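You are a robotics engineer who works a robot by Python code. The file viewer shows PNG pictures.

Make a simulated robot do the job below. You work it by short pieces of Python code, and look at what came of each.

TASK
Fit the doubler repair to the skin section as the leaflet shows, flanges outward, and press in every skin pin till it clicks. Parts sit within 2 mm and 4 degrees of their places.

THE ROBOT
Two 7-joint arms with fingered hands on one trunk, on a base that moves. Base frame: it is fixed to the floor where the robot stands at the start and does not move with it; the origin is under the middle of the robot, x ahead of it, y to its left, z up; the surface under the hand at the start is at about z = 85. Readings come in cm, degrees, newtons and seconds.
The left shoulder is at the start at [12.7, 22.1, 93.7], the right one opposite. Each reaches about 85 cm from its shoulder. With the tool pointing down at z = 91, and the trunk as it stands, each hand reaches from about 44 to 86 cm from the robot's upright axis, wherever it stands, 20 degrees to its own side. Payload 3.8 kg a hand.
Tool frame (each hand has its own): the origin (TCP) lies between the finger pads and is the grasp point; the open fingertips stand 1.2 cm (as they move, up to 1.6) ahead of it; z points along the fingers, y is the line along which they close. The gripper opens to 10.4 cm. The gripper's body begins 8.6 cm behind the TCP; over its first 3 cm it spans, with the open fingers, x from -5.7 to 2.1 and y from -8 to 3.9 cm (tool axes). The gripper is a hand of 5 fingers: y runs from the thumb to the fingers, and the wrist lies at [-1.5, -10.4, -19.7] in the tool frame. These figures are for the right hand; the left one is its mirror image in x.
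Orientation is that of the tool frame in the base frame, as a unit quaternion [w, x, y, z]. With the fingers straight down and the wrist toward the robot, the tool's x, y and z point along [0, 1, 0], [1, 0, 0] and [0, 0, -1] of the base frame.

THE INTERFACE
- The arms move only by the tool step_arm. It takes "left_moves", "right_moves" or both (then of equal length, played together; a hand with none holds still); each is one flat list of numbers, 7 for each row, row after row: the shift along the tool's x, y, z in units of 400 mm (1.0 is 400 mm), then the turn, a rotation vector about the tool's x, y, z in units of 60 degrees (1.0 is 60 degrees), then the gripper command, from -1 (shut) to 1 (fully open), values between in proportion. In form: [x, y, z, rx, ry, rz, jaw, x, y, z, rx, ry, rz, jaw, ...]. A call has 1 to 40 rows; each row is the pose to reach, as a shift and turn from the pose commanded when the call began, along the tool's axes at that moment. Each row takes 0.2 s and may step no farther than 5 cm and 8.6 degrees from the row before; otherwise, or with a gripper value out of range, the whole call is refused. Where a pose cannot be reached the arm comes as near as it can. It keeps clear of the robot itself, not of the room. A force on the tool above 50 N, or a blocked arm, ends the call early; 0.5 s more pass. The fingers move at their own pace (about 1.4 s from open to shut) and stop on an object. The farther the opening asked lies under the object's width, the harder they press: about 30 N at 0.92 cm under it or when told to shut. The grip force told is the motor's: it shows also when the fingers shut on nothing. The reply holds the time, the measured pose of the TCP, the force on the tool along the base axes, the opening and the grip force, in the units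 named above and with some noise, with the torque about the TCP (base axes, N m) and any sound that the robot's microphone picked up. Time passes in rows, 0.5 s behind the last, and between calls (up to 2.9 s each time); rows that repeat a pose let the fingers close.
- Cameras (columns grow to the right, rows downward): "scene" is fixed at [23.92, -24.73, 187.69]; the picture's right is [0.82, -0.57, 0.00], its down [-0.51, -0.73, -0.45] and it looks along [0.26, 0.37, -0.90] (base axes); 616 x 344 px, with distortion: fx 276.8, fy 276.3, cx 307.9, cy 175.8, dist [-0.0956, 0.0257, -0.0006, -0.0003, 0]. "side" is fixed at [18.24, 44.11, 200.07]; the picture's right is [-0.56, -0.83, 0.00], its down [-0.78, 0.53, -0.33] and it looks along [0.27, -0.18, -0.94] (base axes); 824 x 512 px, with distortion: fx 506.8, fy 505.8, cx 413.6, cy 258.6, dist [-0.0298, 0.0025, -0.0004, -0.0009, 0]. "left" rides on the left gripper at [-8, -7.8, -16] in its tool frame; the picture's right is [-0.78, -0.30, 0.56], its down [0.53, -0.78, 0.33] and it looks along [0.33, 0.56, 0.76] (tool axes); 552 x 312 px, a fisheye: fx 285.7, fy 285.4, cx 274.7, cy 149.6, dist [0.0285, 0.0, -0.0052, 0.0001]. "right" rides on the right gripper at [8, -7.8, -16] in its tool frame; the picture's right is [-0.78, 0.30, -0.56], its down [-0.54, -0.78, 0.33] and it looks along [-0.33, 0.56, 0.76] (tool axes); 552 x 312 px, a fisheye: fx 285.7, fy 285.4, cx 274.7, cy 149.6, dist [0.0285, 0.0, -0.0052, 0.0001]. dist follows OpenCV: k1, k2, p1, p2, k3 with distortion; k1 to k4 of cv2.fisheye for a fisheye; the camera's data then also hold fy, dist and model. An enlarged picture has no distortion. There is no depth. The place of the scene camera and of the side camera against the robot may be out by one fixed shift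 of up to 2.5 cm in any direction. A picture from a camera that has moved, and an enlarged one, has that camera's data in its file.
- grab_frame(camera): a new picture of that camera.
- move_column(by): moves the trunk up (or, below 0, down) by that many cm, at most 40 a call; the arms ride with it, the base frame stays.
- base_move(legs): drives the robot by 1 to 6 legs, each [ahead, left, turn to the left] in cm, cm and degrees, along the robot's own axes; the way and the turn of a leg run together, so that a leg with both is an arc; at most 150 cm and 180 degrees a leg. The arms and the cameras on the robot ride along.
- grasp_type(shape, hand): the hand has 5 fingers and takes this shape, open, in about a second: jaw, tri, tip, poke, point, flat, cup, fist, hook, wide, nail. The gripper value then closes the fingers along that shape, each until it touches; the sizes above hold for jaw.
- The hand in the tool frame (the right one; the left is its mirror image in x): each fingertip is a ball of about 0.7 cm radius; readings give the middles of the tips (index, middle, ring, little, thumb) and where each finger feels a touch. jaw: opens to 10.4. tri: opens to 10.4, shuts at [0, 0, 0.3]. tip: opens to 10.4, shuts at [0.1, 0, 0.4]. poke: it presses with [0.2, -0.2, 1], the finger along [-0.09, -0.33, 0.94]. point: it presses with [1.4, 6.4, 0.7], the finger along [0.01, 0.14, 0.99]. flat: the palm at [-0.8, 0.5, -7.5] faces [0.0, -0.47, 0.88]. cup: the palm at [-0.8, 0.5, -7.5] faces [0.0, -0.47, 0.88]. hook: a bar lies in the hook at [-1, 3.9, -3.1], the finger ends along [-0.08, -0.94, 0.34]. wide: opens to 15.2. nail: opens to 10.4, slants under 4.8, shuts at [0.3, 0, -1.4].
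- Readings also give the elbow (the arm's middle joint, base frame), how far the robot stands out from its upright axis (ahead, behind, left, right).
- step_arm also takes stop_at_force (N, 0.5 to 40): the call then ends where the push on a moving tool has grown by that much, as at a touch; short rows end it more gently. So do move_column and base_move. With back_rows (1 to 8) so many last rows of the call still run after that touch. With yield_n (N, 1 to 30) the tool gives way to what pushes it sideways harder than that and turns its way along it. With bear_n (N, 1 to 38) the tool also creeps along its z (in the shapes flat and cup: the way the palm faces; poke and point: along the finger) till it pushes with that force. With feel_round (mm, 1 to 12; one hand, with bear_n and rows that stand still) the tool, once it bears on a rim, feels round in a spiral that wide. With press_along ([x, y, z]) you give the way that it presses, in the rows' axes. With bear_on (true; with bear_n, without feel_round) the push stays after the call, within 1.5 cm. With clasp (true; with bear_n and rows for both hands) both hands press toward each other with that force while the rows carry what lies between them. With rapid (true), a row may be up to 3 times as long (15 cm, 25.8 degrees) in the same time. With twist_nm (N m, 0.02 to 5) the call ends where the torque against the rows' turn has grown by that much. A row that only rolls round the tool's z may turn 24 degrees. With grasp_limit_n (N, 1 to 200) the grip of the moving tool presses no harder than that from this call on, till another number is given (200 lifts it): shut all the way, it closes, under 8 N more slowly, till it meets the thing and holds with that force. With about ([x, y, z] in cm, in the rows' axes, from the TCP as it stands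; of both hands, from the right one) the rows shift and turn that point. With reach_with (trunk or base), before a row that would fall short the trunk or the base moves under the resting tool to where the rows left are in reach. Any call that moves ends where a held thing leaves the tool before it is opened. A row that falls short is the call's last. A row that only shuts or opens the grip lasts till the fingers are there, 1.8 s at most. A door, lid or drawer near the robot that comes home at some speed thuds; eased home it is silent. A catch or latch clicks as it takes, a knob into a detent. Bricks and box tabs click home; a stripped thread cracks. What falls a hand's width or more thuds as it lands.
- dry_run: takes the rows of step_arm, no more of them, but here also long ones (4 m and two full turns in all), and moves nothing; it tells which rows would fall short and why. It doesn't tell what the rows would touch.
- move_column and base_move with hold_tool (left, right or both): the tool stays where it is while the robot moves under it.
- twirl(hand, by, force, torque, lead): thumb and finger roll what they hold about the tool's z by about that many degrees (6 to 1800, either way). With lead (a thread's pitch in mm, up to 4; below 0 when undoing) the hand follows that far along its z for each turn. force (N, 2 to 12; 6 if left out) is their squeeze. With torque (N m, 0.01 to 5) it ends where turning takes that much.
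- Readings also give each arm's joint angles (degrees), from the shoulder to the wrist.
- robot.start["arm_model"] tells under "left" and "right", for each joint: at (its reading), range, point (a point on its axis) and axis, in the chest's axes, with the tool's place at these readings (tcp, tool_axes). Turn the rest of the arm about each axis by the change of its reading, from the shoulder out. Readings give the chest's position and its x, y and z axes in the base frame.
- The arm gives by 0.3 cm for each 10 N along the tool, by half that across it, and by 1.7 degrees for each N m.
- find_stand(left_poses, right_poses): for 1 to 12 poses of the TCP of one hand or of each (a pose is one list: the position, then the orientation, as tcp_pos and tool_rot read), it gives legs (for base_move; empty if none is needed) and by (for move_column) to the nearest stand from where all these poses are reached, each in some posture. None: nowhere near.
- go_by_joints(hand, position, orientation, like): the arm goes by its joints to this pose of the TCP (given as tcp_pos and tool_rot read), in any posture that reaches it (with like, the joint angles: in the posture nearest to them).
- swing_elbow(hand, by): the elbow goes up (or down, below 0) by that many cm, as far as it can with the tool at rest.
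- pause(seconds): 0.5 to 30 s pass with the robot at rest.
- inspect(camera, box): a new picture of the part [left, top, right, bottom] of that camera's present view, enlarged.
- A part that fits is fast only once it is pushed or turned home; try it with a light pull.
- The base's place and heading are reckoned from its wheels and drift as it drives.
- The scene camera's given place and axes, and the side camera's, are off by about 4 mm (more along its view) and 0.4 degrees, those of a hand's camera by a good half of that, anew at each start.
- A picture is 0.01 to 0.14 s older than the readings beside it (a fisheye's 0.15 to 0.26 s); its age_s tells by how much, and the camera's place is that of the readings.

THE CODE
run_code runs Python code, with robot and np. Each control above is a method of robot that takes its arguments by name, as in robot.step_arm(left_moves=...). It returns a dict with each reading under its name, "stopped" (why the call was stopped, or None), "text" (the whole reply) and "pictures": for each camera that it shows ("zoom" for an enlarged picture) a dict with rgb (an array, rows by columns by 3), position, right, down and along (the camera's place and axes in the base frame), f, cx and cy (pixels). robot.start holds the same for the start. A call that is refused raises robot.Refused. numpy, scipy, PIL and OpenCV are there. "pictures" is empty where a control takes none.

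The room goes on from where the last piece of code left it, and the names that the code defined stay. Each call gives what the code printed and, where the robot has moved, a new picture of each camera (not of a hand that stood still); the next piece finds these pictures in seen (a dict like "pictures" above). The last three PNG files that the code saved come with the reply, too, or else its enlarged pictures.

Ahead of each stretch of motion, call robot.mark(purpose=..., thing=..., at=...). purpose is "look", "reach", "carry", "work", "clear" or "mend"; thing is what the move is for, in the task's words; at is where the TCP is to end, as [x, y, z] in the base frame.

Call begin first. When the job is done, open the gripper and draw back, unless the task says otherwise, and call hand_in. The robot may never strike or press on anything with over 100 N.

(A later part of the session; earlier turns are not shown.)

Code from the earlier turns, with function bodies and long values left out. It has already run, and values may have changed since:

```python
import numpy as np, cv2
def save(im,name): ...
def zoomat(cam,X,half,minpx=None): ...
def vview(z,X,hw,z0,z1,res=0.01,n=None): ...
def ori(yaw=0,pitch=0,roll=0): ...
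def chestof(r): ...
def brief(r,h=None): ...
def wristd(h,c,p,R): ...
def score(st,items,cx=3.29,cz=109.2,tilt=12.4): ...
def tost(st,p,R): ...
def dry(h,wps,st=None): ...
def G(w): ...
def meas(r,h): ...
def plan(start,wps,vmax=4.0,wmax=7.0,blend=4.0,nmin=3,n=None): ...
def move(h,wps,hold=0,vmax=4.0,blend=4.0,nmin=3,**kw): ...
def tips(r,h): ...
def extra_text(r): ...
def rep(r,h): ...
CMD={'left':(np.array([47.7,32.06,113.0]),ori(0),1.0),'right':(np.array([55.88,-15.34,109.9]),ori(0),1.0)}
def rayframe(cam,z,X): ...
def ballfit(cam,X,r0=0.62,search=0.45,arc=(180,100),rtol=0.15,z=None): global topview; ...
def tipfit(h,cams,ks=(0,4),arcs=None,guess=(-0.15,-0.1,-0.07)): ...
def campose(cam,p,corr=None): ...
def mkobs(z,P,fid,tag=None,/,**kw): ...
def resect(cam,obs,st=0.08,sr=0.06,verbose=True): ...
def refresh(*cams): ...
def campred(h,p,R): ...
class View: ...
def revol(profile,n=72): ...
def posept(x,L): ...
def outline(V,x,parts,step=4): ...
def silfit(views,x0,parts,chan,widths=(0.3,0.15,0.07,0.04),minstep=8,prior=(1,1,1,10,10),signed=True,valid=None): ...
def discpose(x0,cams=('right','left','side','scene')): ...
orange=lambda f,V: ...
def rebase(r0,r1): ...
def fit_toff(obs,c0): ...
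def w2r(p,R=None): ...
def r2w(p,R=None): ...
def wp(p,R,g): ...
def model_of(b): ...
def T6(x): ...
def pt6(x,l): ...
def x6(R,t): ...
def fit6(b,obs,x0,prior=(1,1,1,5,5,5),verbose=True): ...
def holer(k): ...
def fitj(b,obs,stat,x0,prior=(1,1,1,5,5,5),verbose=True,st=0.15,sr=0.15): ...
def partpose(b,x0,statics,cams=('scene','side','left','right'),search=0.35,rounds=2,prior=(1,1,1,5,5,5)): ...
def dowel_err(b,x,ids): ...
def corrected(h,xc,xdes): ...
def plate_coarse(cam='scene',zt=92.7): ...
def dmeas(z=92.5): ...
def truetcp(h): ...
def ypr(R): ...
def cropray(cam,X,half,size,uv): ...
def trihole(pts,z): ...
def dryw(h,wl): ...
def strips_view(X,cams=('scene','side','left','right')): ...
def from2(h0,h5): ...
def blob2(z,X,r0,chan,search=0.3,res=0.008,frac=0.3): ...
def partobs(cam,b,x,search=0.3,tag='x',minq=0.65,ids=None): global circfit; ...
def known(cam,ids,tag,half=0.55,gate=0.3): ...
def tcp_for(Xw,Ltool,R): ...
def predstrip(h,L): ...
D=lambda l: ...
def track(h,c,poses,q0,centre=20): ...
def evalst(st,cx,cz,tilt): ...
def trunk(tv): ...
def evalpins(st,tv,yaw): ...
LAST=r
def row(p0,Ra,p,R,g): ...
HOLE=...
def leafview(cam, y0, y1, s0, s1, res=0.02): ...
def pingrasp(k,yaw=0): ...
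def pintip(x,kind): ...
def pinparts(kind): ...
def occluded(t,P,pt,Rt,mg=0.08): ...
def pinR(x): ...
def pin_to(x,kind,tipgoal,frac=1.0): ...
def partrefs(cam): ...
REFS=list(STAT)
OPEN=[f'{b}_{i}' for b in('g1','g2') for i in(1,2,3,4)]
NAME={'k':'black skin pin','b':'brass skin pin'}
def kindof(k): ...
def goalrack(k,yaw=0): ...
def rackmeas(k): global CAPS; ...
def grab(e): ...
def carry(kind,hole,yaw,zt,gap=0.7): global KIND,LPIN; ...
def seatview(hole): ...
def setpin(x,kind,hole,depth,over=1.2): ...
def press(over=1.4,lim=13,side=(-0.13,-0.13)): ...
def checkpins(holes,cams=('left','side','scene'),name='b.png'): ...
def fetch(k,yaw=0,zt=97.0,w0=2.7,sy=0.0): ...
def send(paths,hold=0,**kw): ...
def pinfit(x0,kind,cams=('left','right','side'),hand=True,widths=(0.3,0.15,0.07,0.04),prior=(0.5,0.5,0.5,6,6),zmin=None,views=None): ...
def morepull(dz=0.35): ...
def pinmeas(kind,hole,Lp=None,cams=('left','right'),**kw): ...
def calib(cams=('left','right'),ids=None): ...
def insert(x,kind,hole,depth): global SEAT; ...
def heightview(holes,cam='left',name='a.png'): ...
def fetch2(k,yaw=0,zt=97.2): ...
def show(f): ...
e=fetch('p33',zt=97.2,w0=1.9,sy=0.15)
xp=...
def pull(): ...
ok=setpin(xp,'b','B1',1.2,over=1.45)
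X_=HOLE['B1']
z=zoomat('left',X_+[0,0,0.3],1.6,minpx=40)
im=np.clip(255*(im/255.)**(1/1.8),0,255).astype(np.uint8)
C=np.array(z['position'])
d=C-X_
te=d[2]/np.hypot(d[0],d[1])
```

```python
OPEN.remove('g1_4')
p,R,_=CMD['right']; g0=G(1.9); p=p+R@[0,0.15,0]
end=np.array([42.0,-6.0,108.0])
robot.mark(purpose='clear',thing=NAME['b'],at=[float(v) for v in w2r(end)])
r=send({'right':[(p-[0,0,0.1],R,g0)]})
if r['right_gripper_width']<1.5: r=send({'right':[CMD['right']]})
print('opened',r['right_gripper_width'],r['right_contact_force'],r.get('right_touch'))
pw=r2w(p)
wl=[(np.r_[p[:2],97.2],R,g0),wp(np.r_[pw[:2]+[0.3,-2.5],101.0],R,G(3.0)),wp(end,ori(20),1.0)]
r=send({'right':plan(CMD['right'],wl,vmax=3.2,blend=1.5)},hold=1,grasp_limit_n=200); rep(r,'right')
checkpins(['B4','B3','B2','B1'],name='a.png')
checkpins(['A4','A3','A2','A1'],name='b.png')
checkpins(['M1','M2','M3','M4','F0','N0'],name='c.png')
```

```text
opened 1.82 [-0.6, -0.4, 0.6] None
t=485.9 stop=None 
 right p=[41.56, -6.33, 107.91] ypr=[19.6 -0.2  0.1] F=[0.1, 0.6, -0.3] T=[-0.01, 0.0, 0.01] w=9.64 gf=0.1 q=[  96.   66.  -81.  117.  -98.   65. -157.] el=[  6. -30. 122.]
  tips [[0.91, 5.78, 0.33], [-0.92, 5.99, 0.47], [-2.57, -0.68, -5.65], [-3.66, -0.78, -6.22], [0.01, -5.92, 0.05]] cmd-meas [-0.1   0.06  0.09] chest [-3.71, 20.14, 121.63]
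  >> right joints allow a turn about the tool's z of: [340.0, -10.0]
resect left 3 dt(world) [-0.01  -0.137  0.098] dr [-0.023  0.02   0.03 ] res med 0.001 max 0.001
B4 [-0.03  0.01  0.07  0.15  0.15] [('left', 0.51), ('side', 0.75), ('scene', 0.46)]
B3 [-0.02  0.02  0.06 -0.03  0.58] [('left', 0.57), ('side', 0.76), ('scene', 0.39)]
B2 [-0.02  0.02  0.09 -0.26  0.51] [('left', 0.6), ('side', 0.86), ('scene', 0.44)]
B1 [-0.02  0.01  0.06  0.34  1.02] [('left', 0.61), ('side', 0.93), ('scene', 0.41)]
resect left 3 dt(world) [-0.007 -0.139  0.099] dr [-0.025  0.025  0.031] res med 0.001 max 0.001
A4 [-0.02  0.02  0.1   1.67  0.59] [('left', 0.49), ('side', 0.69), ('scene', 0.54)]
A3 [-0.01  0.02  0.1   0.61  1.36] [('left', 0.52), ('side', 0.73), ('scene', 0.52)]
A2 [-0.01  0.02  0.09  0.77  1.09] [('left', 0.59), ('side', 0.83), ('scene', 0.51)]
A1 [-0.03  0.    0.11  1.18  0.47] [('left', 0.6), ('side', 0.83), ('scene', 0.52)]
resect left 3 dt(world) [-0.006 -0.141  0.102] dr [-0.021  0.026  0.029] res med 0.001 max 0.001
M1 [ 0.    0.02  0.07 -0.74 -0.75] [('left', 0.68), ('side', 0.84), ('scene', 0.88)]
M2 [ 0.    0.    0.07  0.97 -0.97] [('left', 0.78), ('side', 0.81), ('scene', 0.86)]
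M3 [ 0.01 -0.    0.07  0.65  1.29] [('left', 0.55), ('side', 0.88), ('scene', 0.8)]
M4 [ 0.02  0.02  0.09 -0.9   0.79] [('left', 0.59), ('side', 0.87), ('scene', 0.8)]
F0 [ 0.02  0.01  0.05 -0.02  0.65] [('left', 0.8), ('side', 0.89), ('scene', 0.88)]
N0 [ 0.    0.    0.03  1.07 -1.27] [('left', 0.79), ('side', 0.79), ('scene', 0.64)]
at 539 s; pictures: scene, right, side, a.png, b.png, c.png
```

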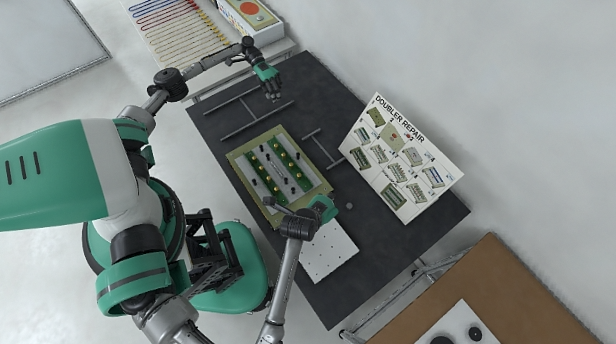

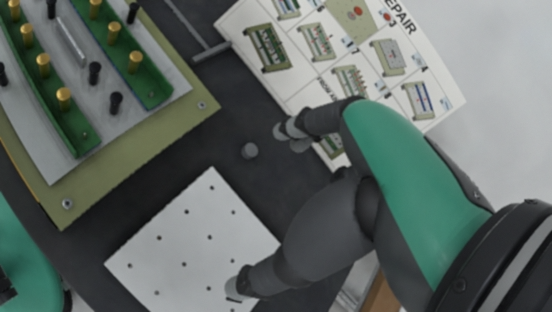

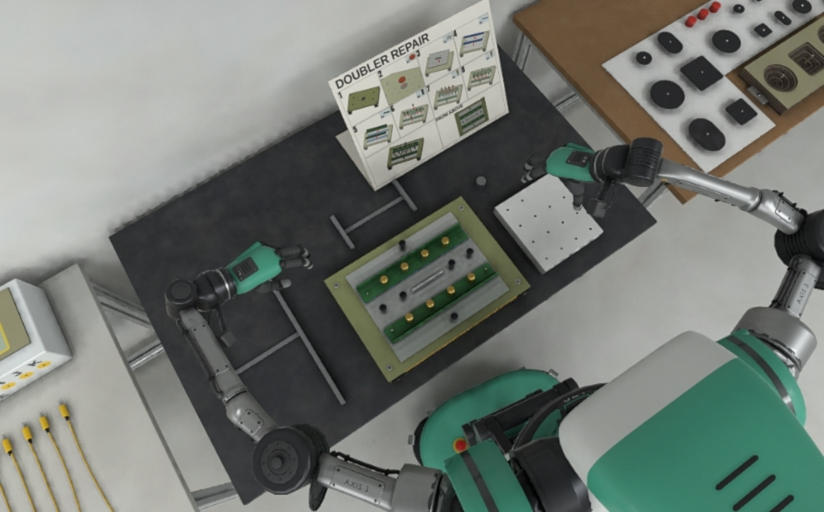

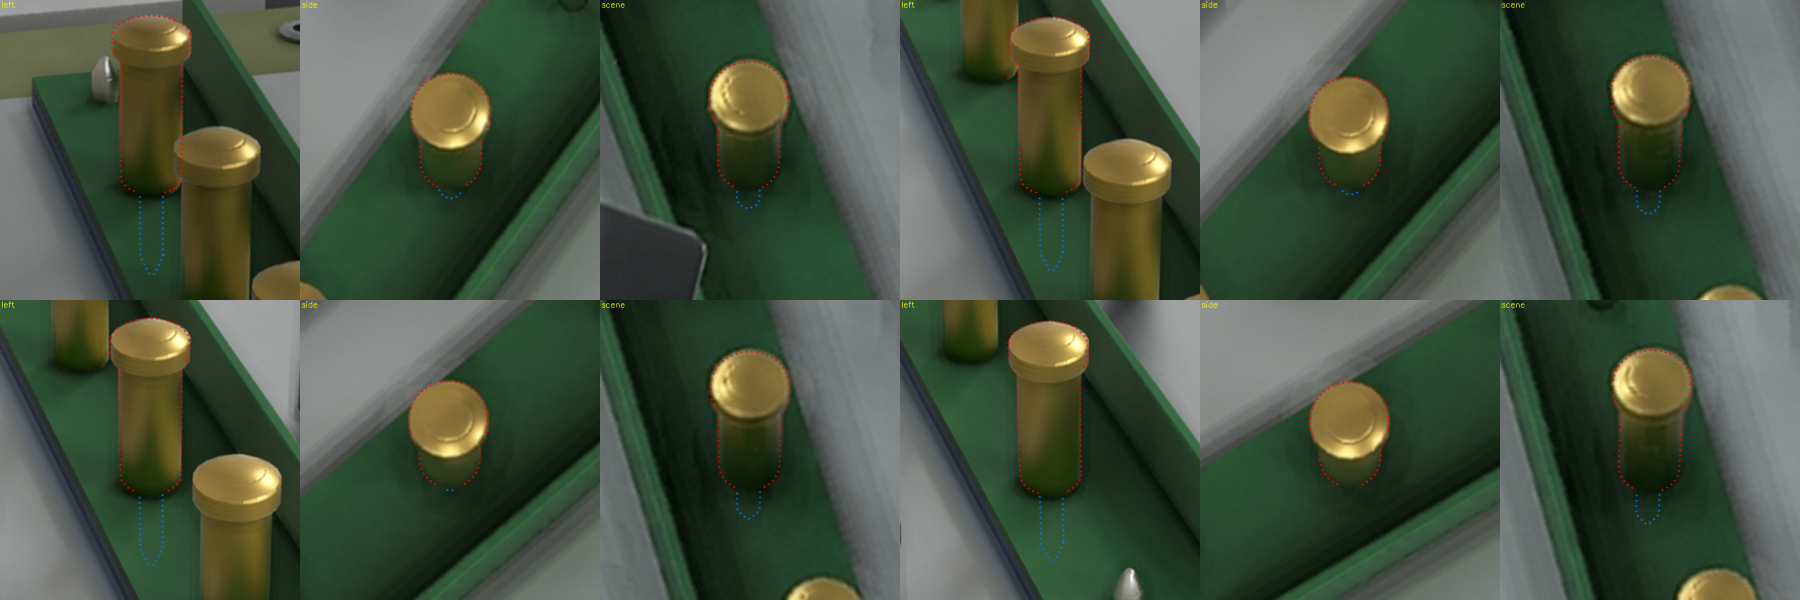

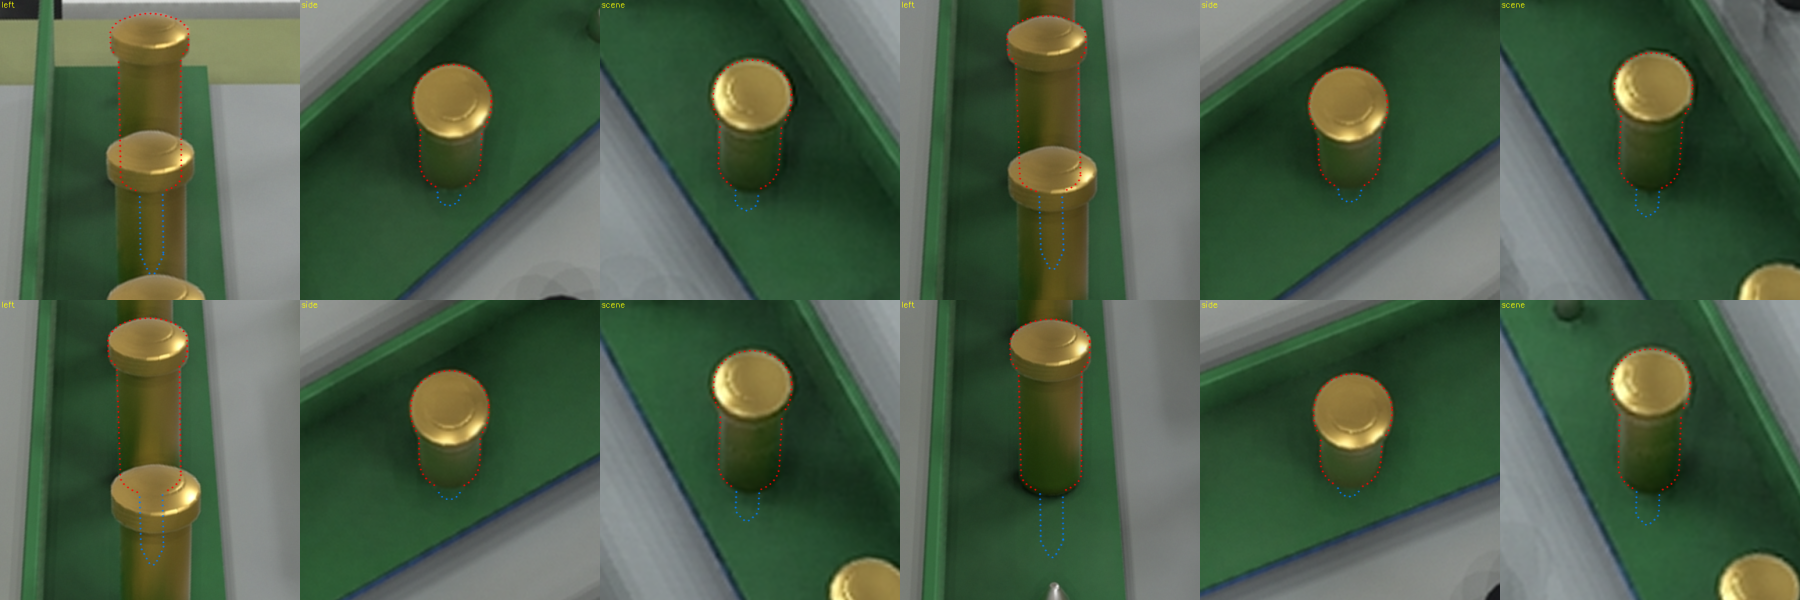

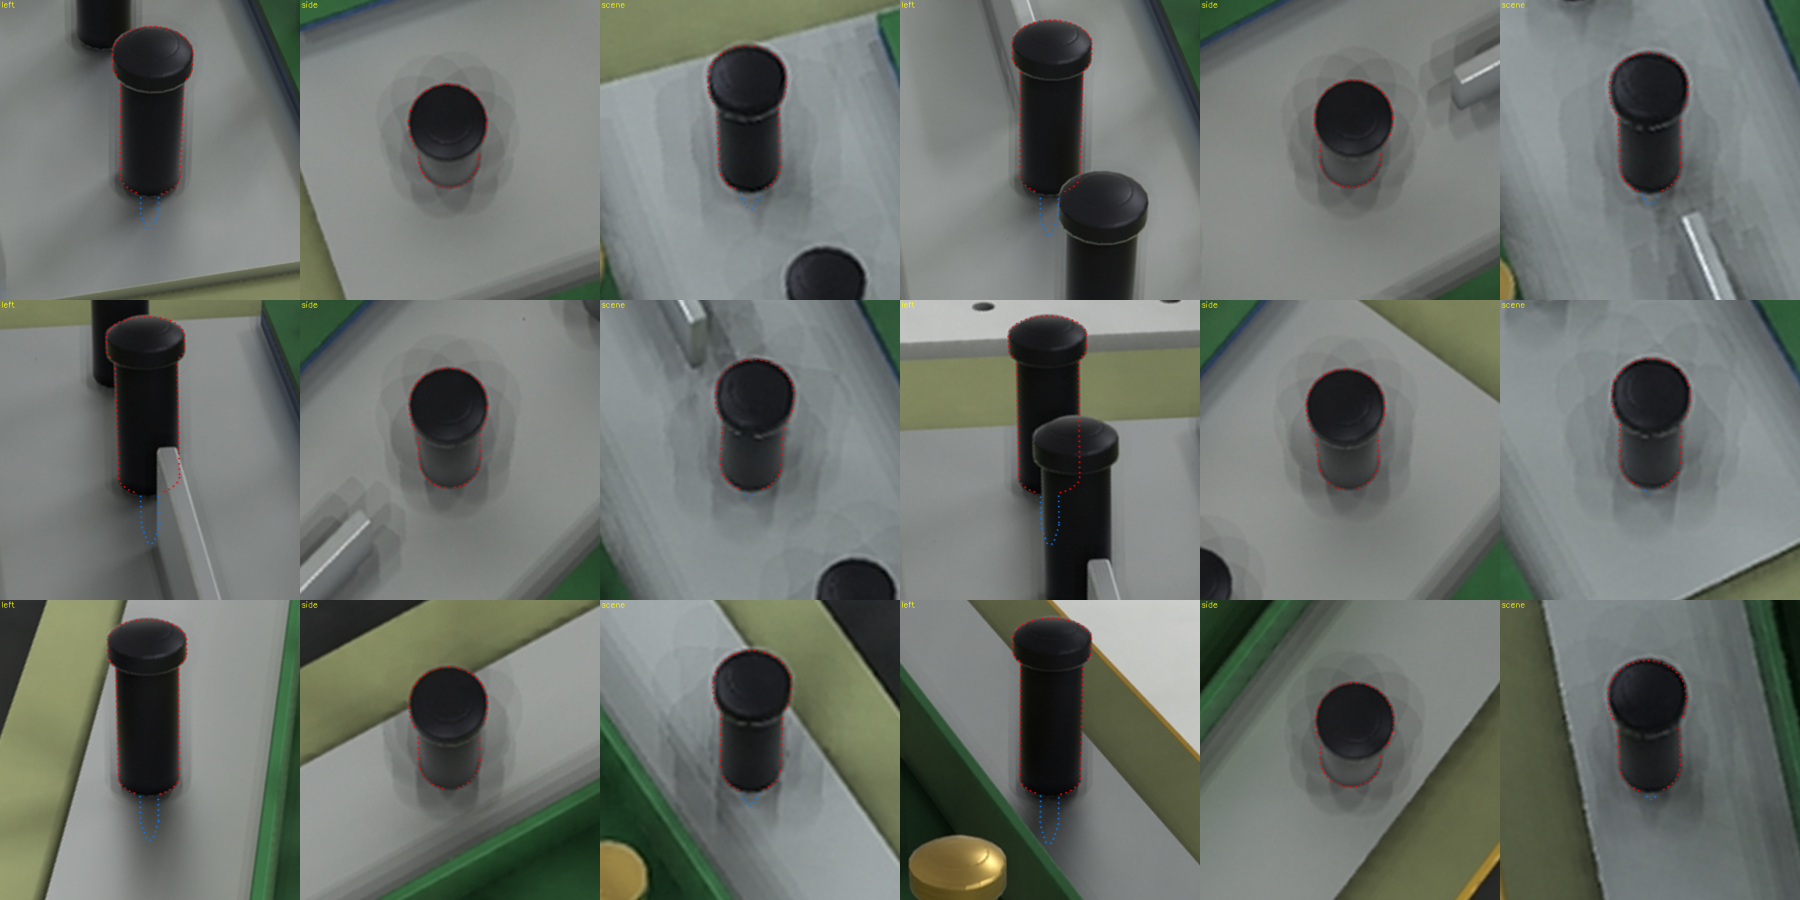

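```python
a=robot.inspect(camera='side',box=[320,185,540,390])['pictures']['zoom']['rgb']
b=robot.inspect(camera='side',box=[325,0,515,195])['pictures']['zoom']['rgb']
c=robot.grab_frame(camera='left')['pictures']['left']['rgb']
save(cv2.resize(a,(1000,int(1000*a.shape[0]/a.shape[1])),interpolation=cv2.INTER_CUBIC),'a.png')
save(cv2.resize(b,(1000,int(1000*b.shape[0]/b.shape[1])),interpolation=cv2.INTER_CUBIC),'b.png')
save(cv2.resize(c,None,fx=2,fy=2,interpolation=cv2.INTER_CUBIC),'c.png')
print(LAST['left_gripper_width'],LAST['left_tcp_pos'],LAST['right_gripper_width'],LAST['right_tcp_pos'])
```

```text
4.81 [57.29, 44.84, 102.92] 9.64 [41.56, -6.33, 107.91]
at 542 s; pictures: a.png, b.png, c.png
```

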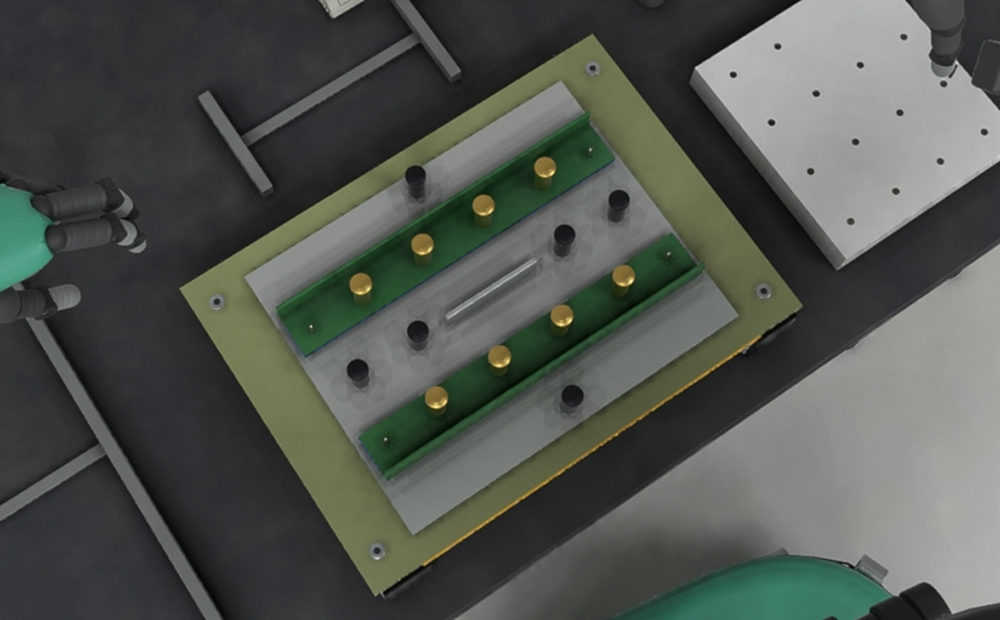

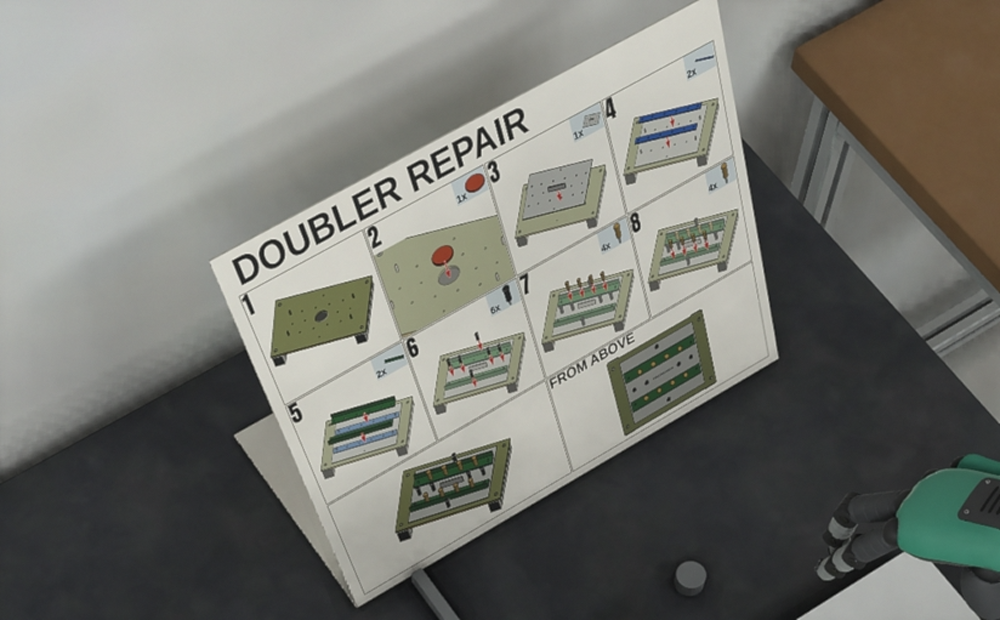

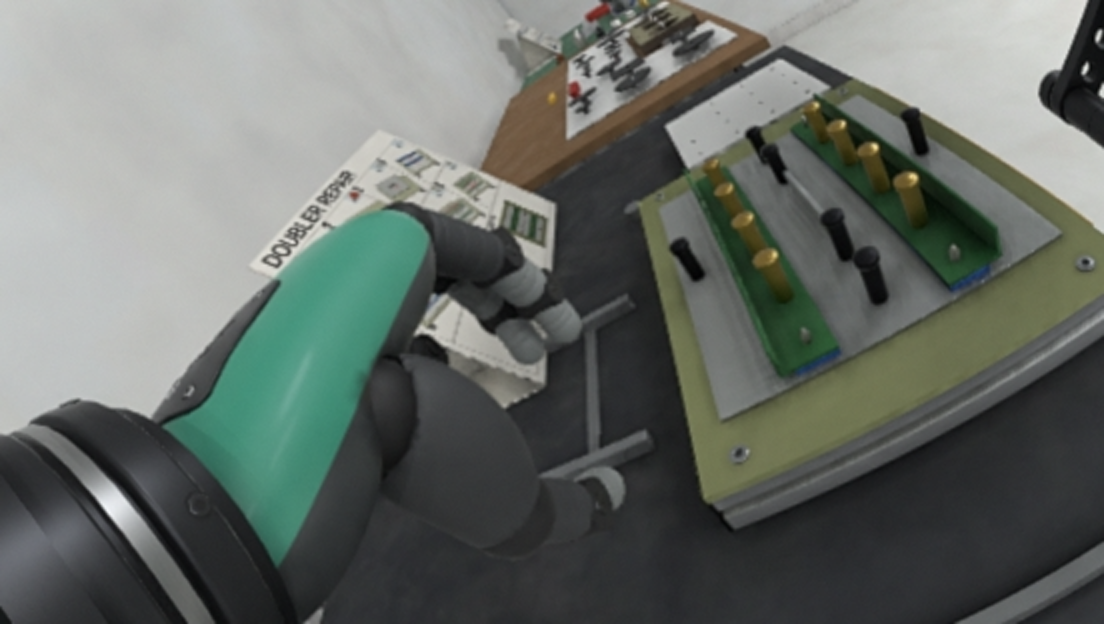

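Request:
hand_in()

```text
Handed in.
```

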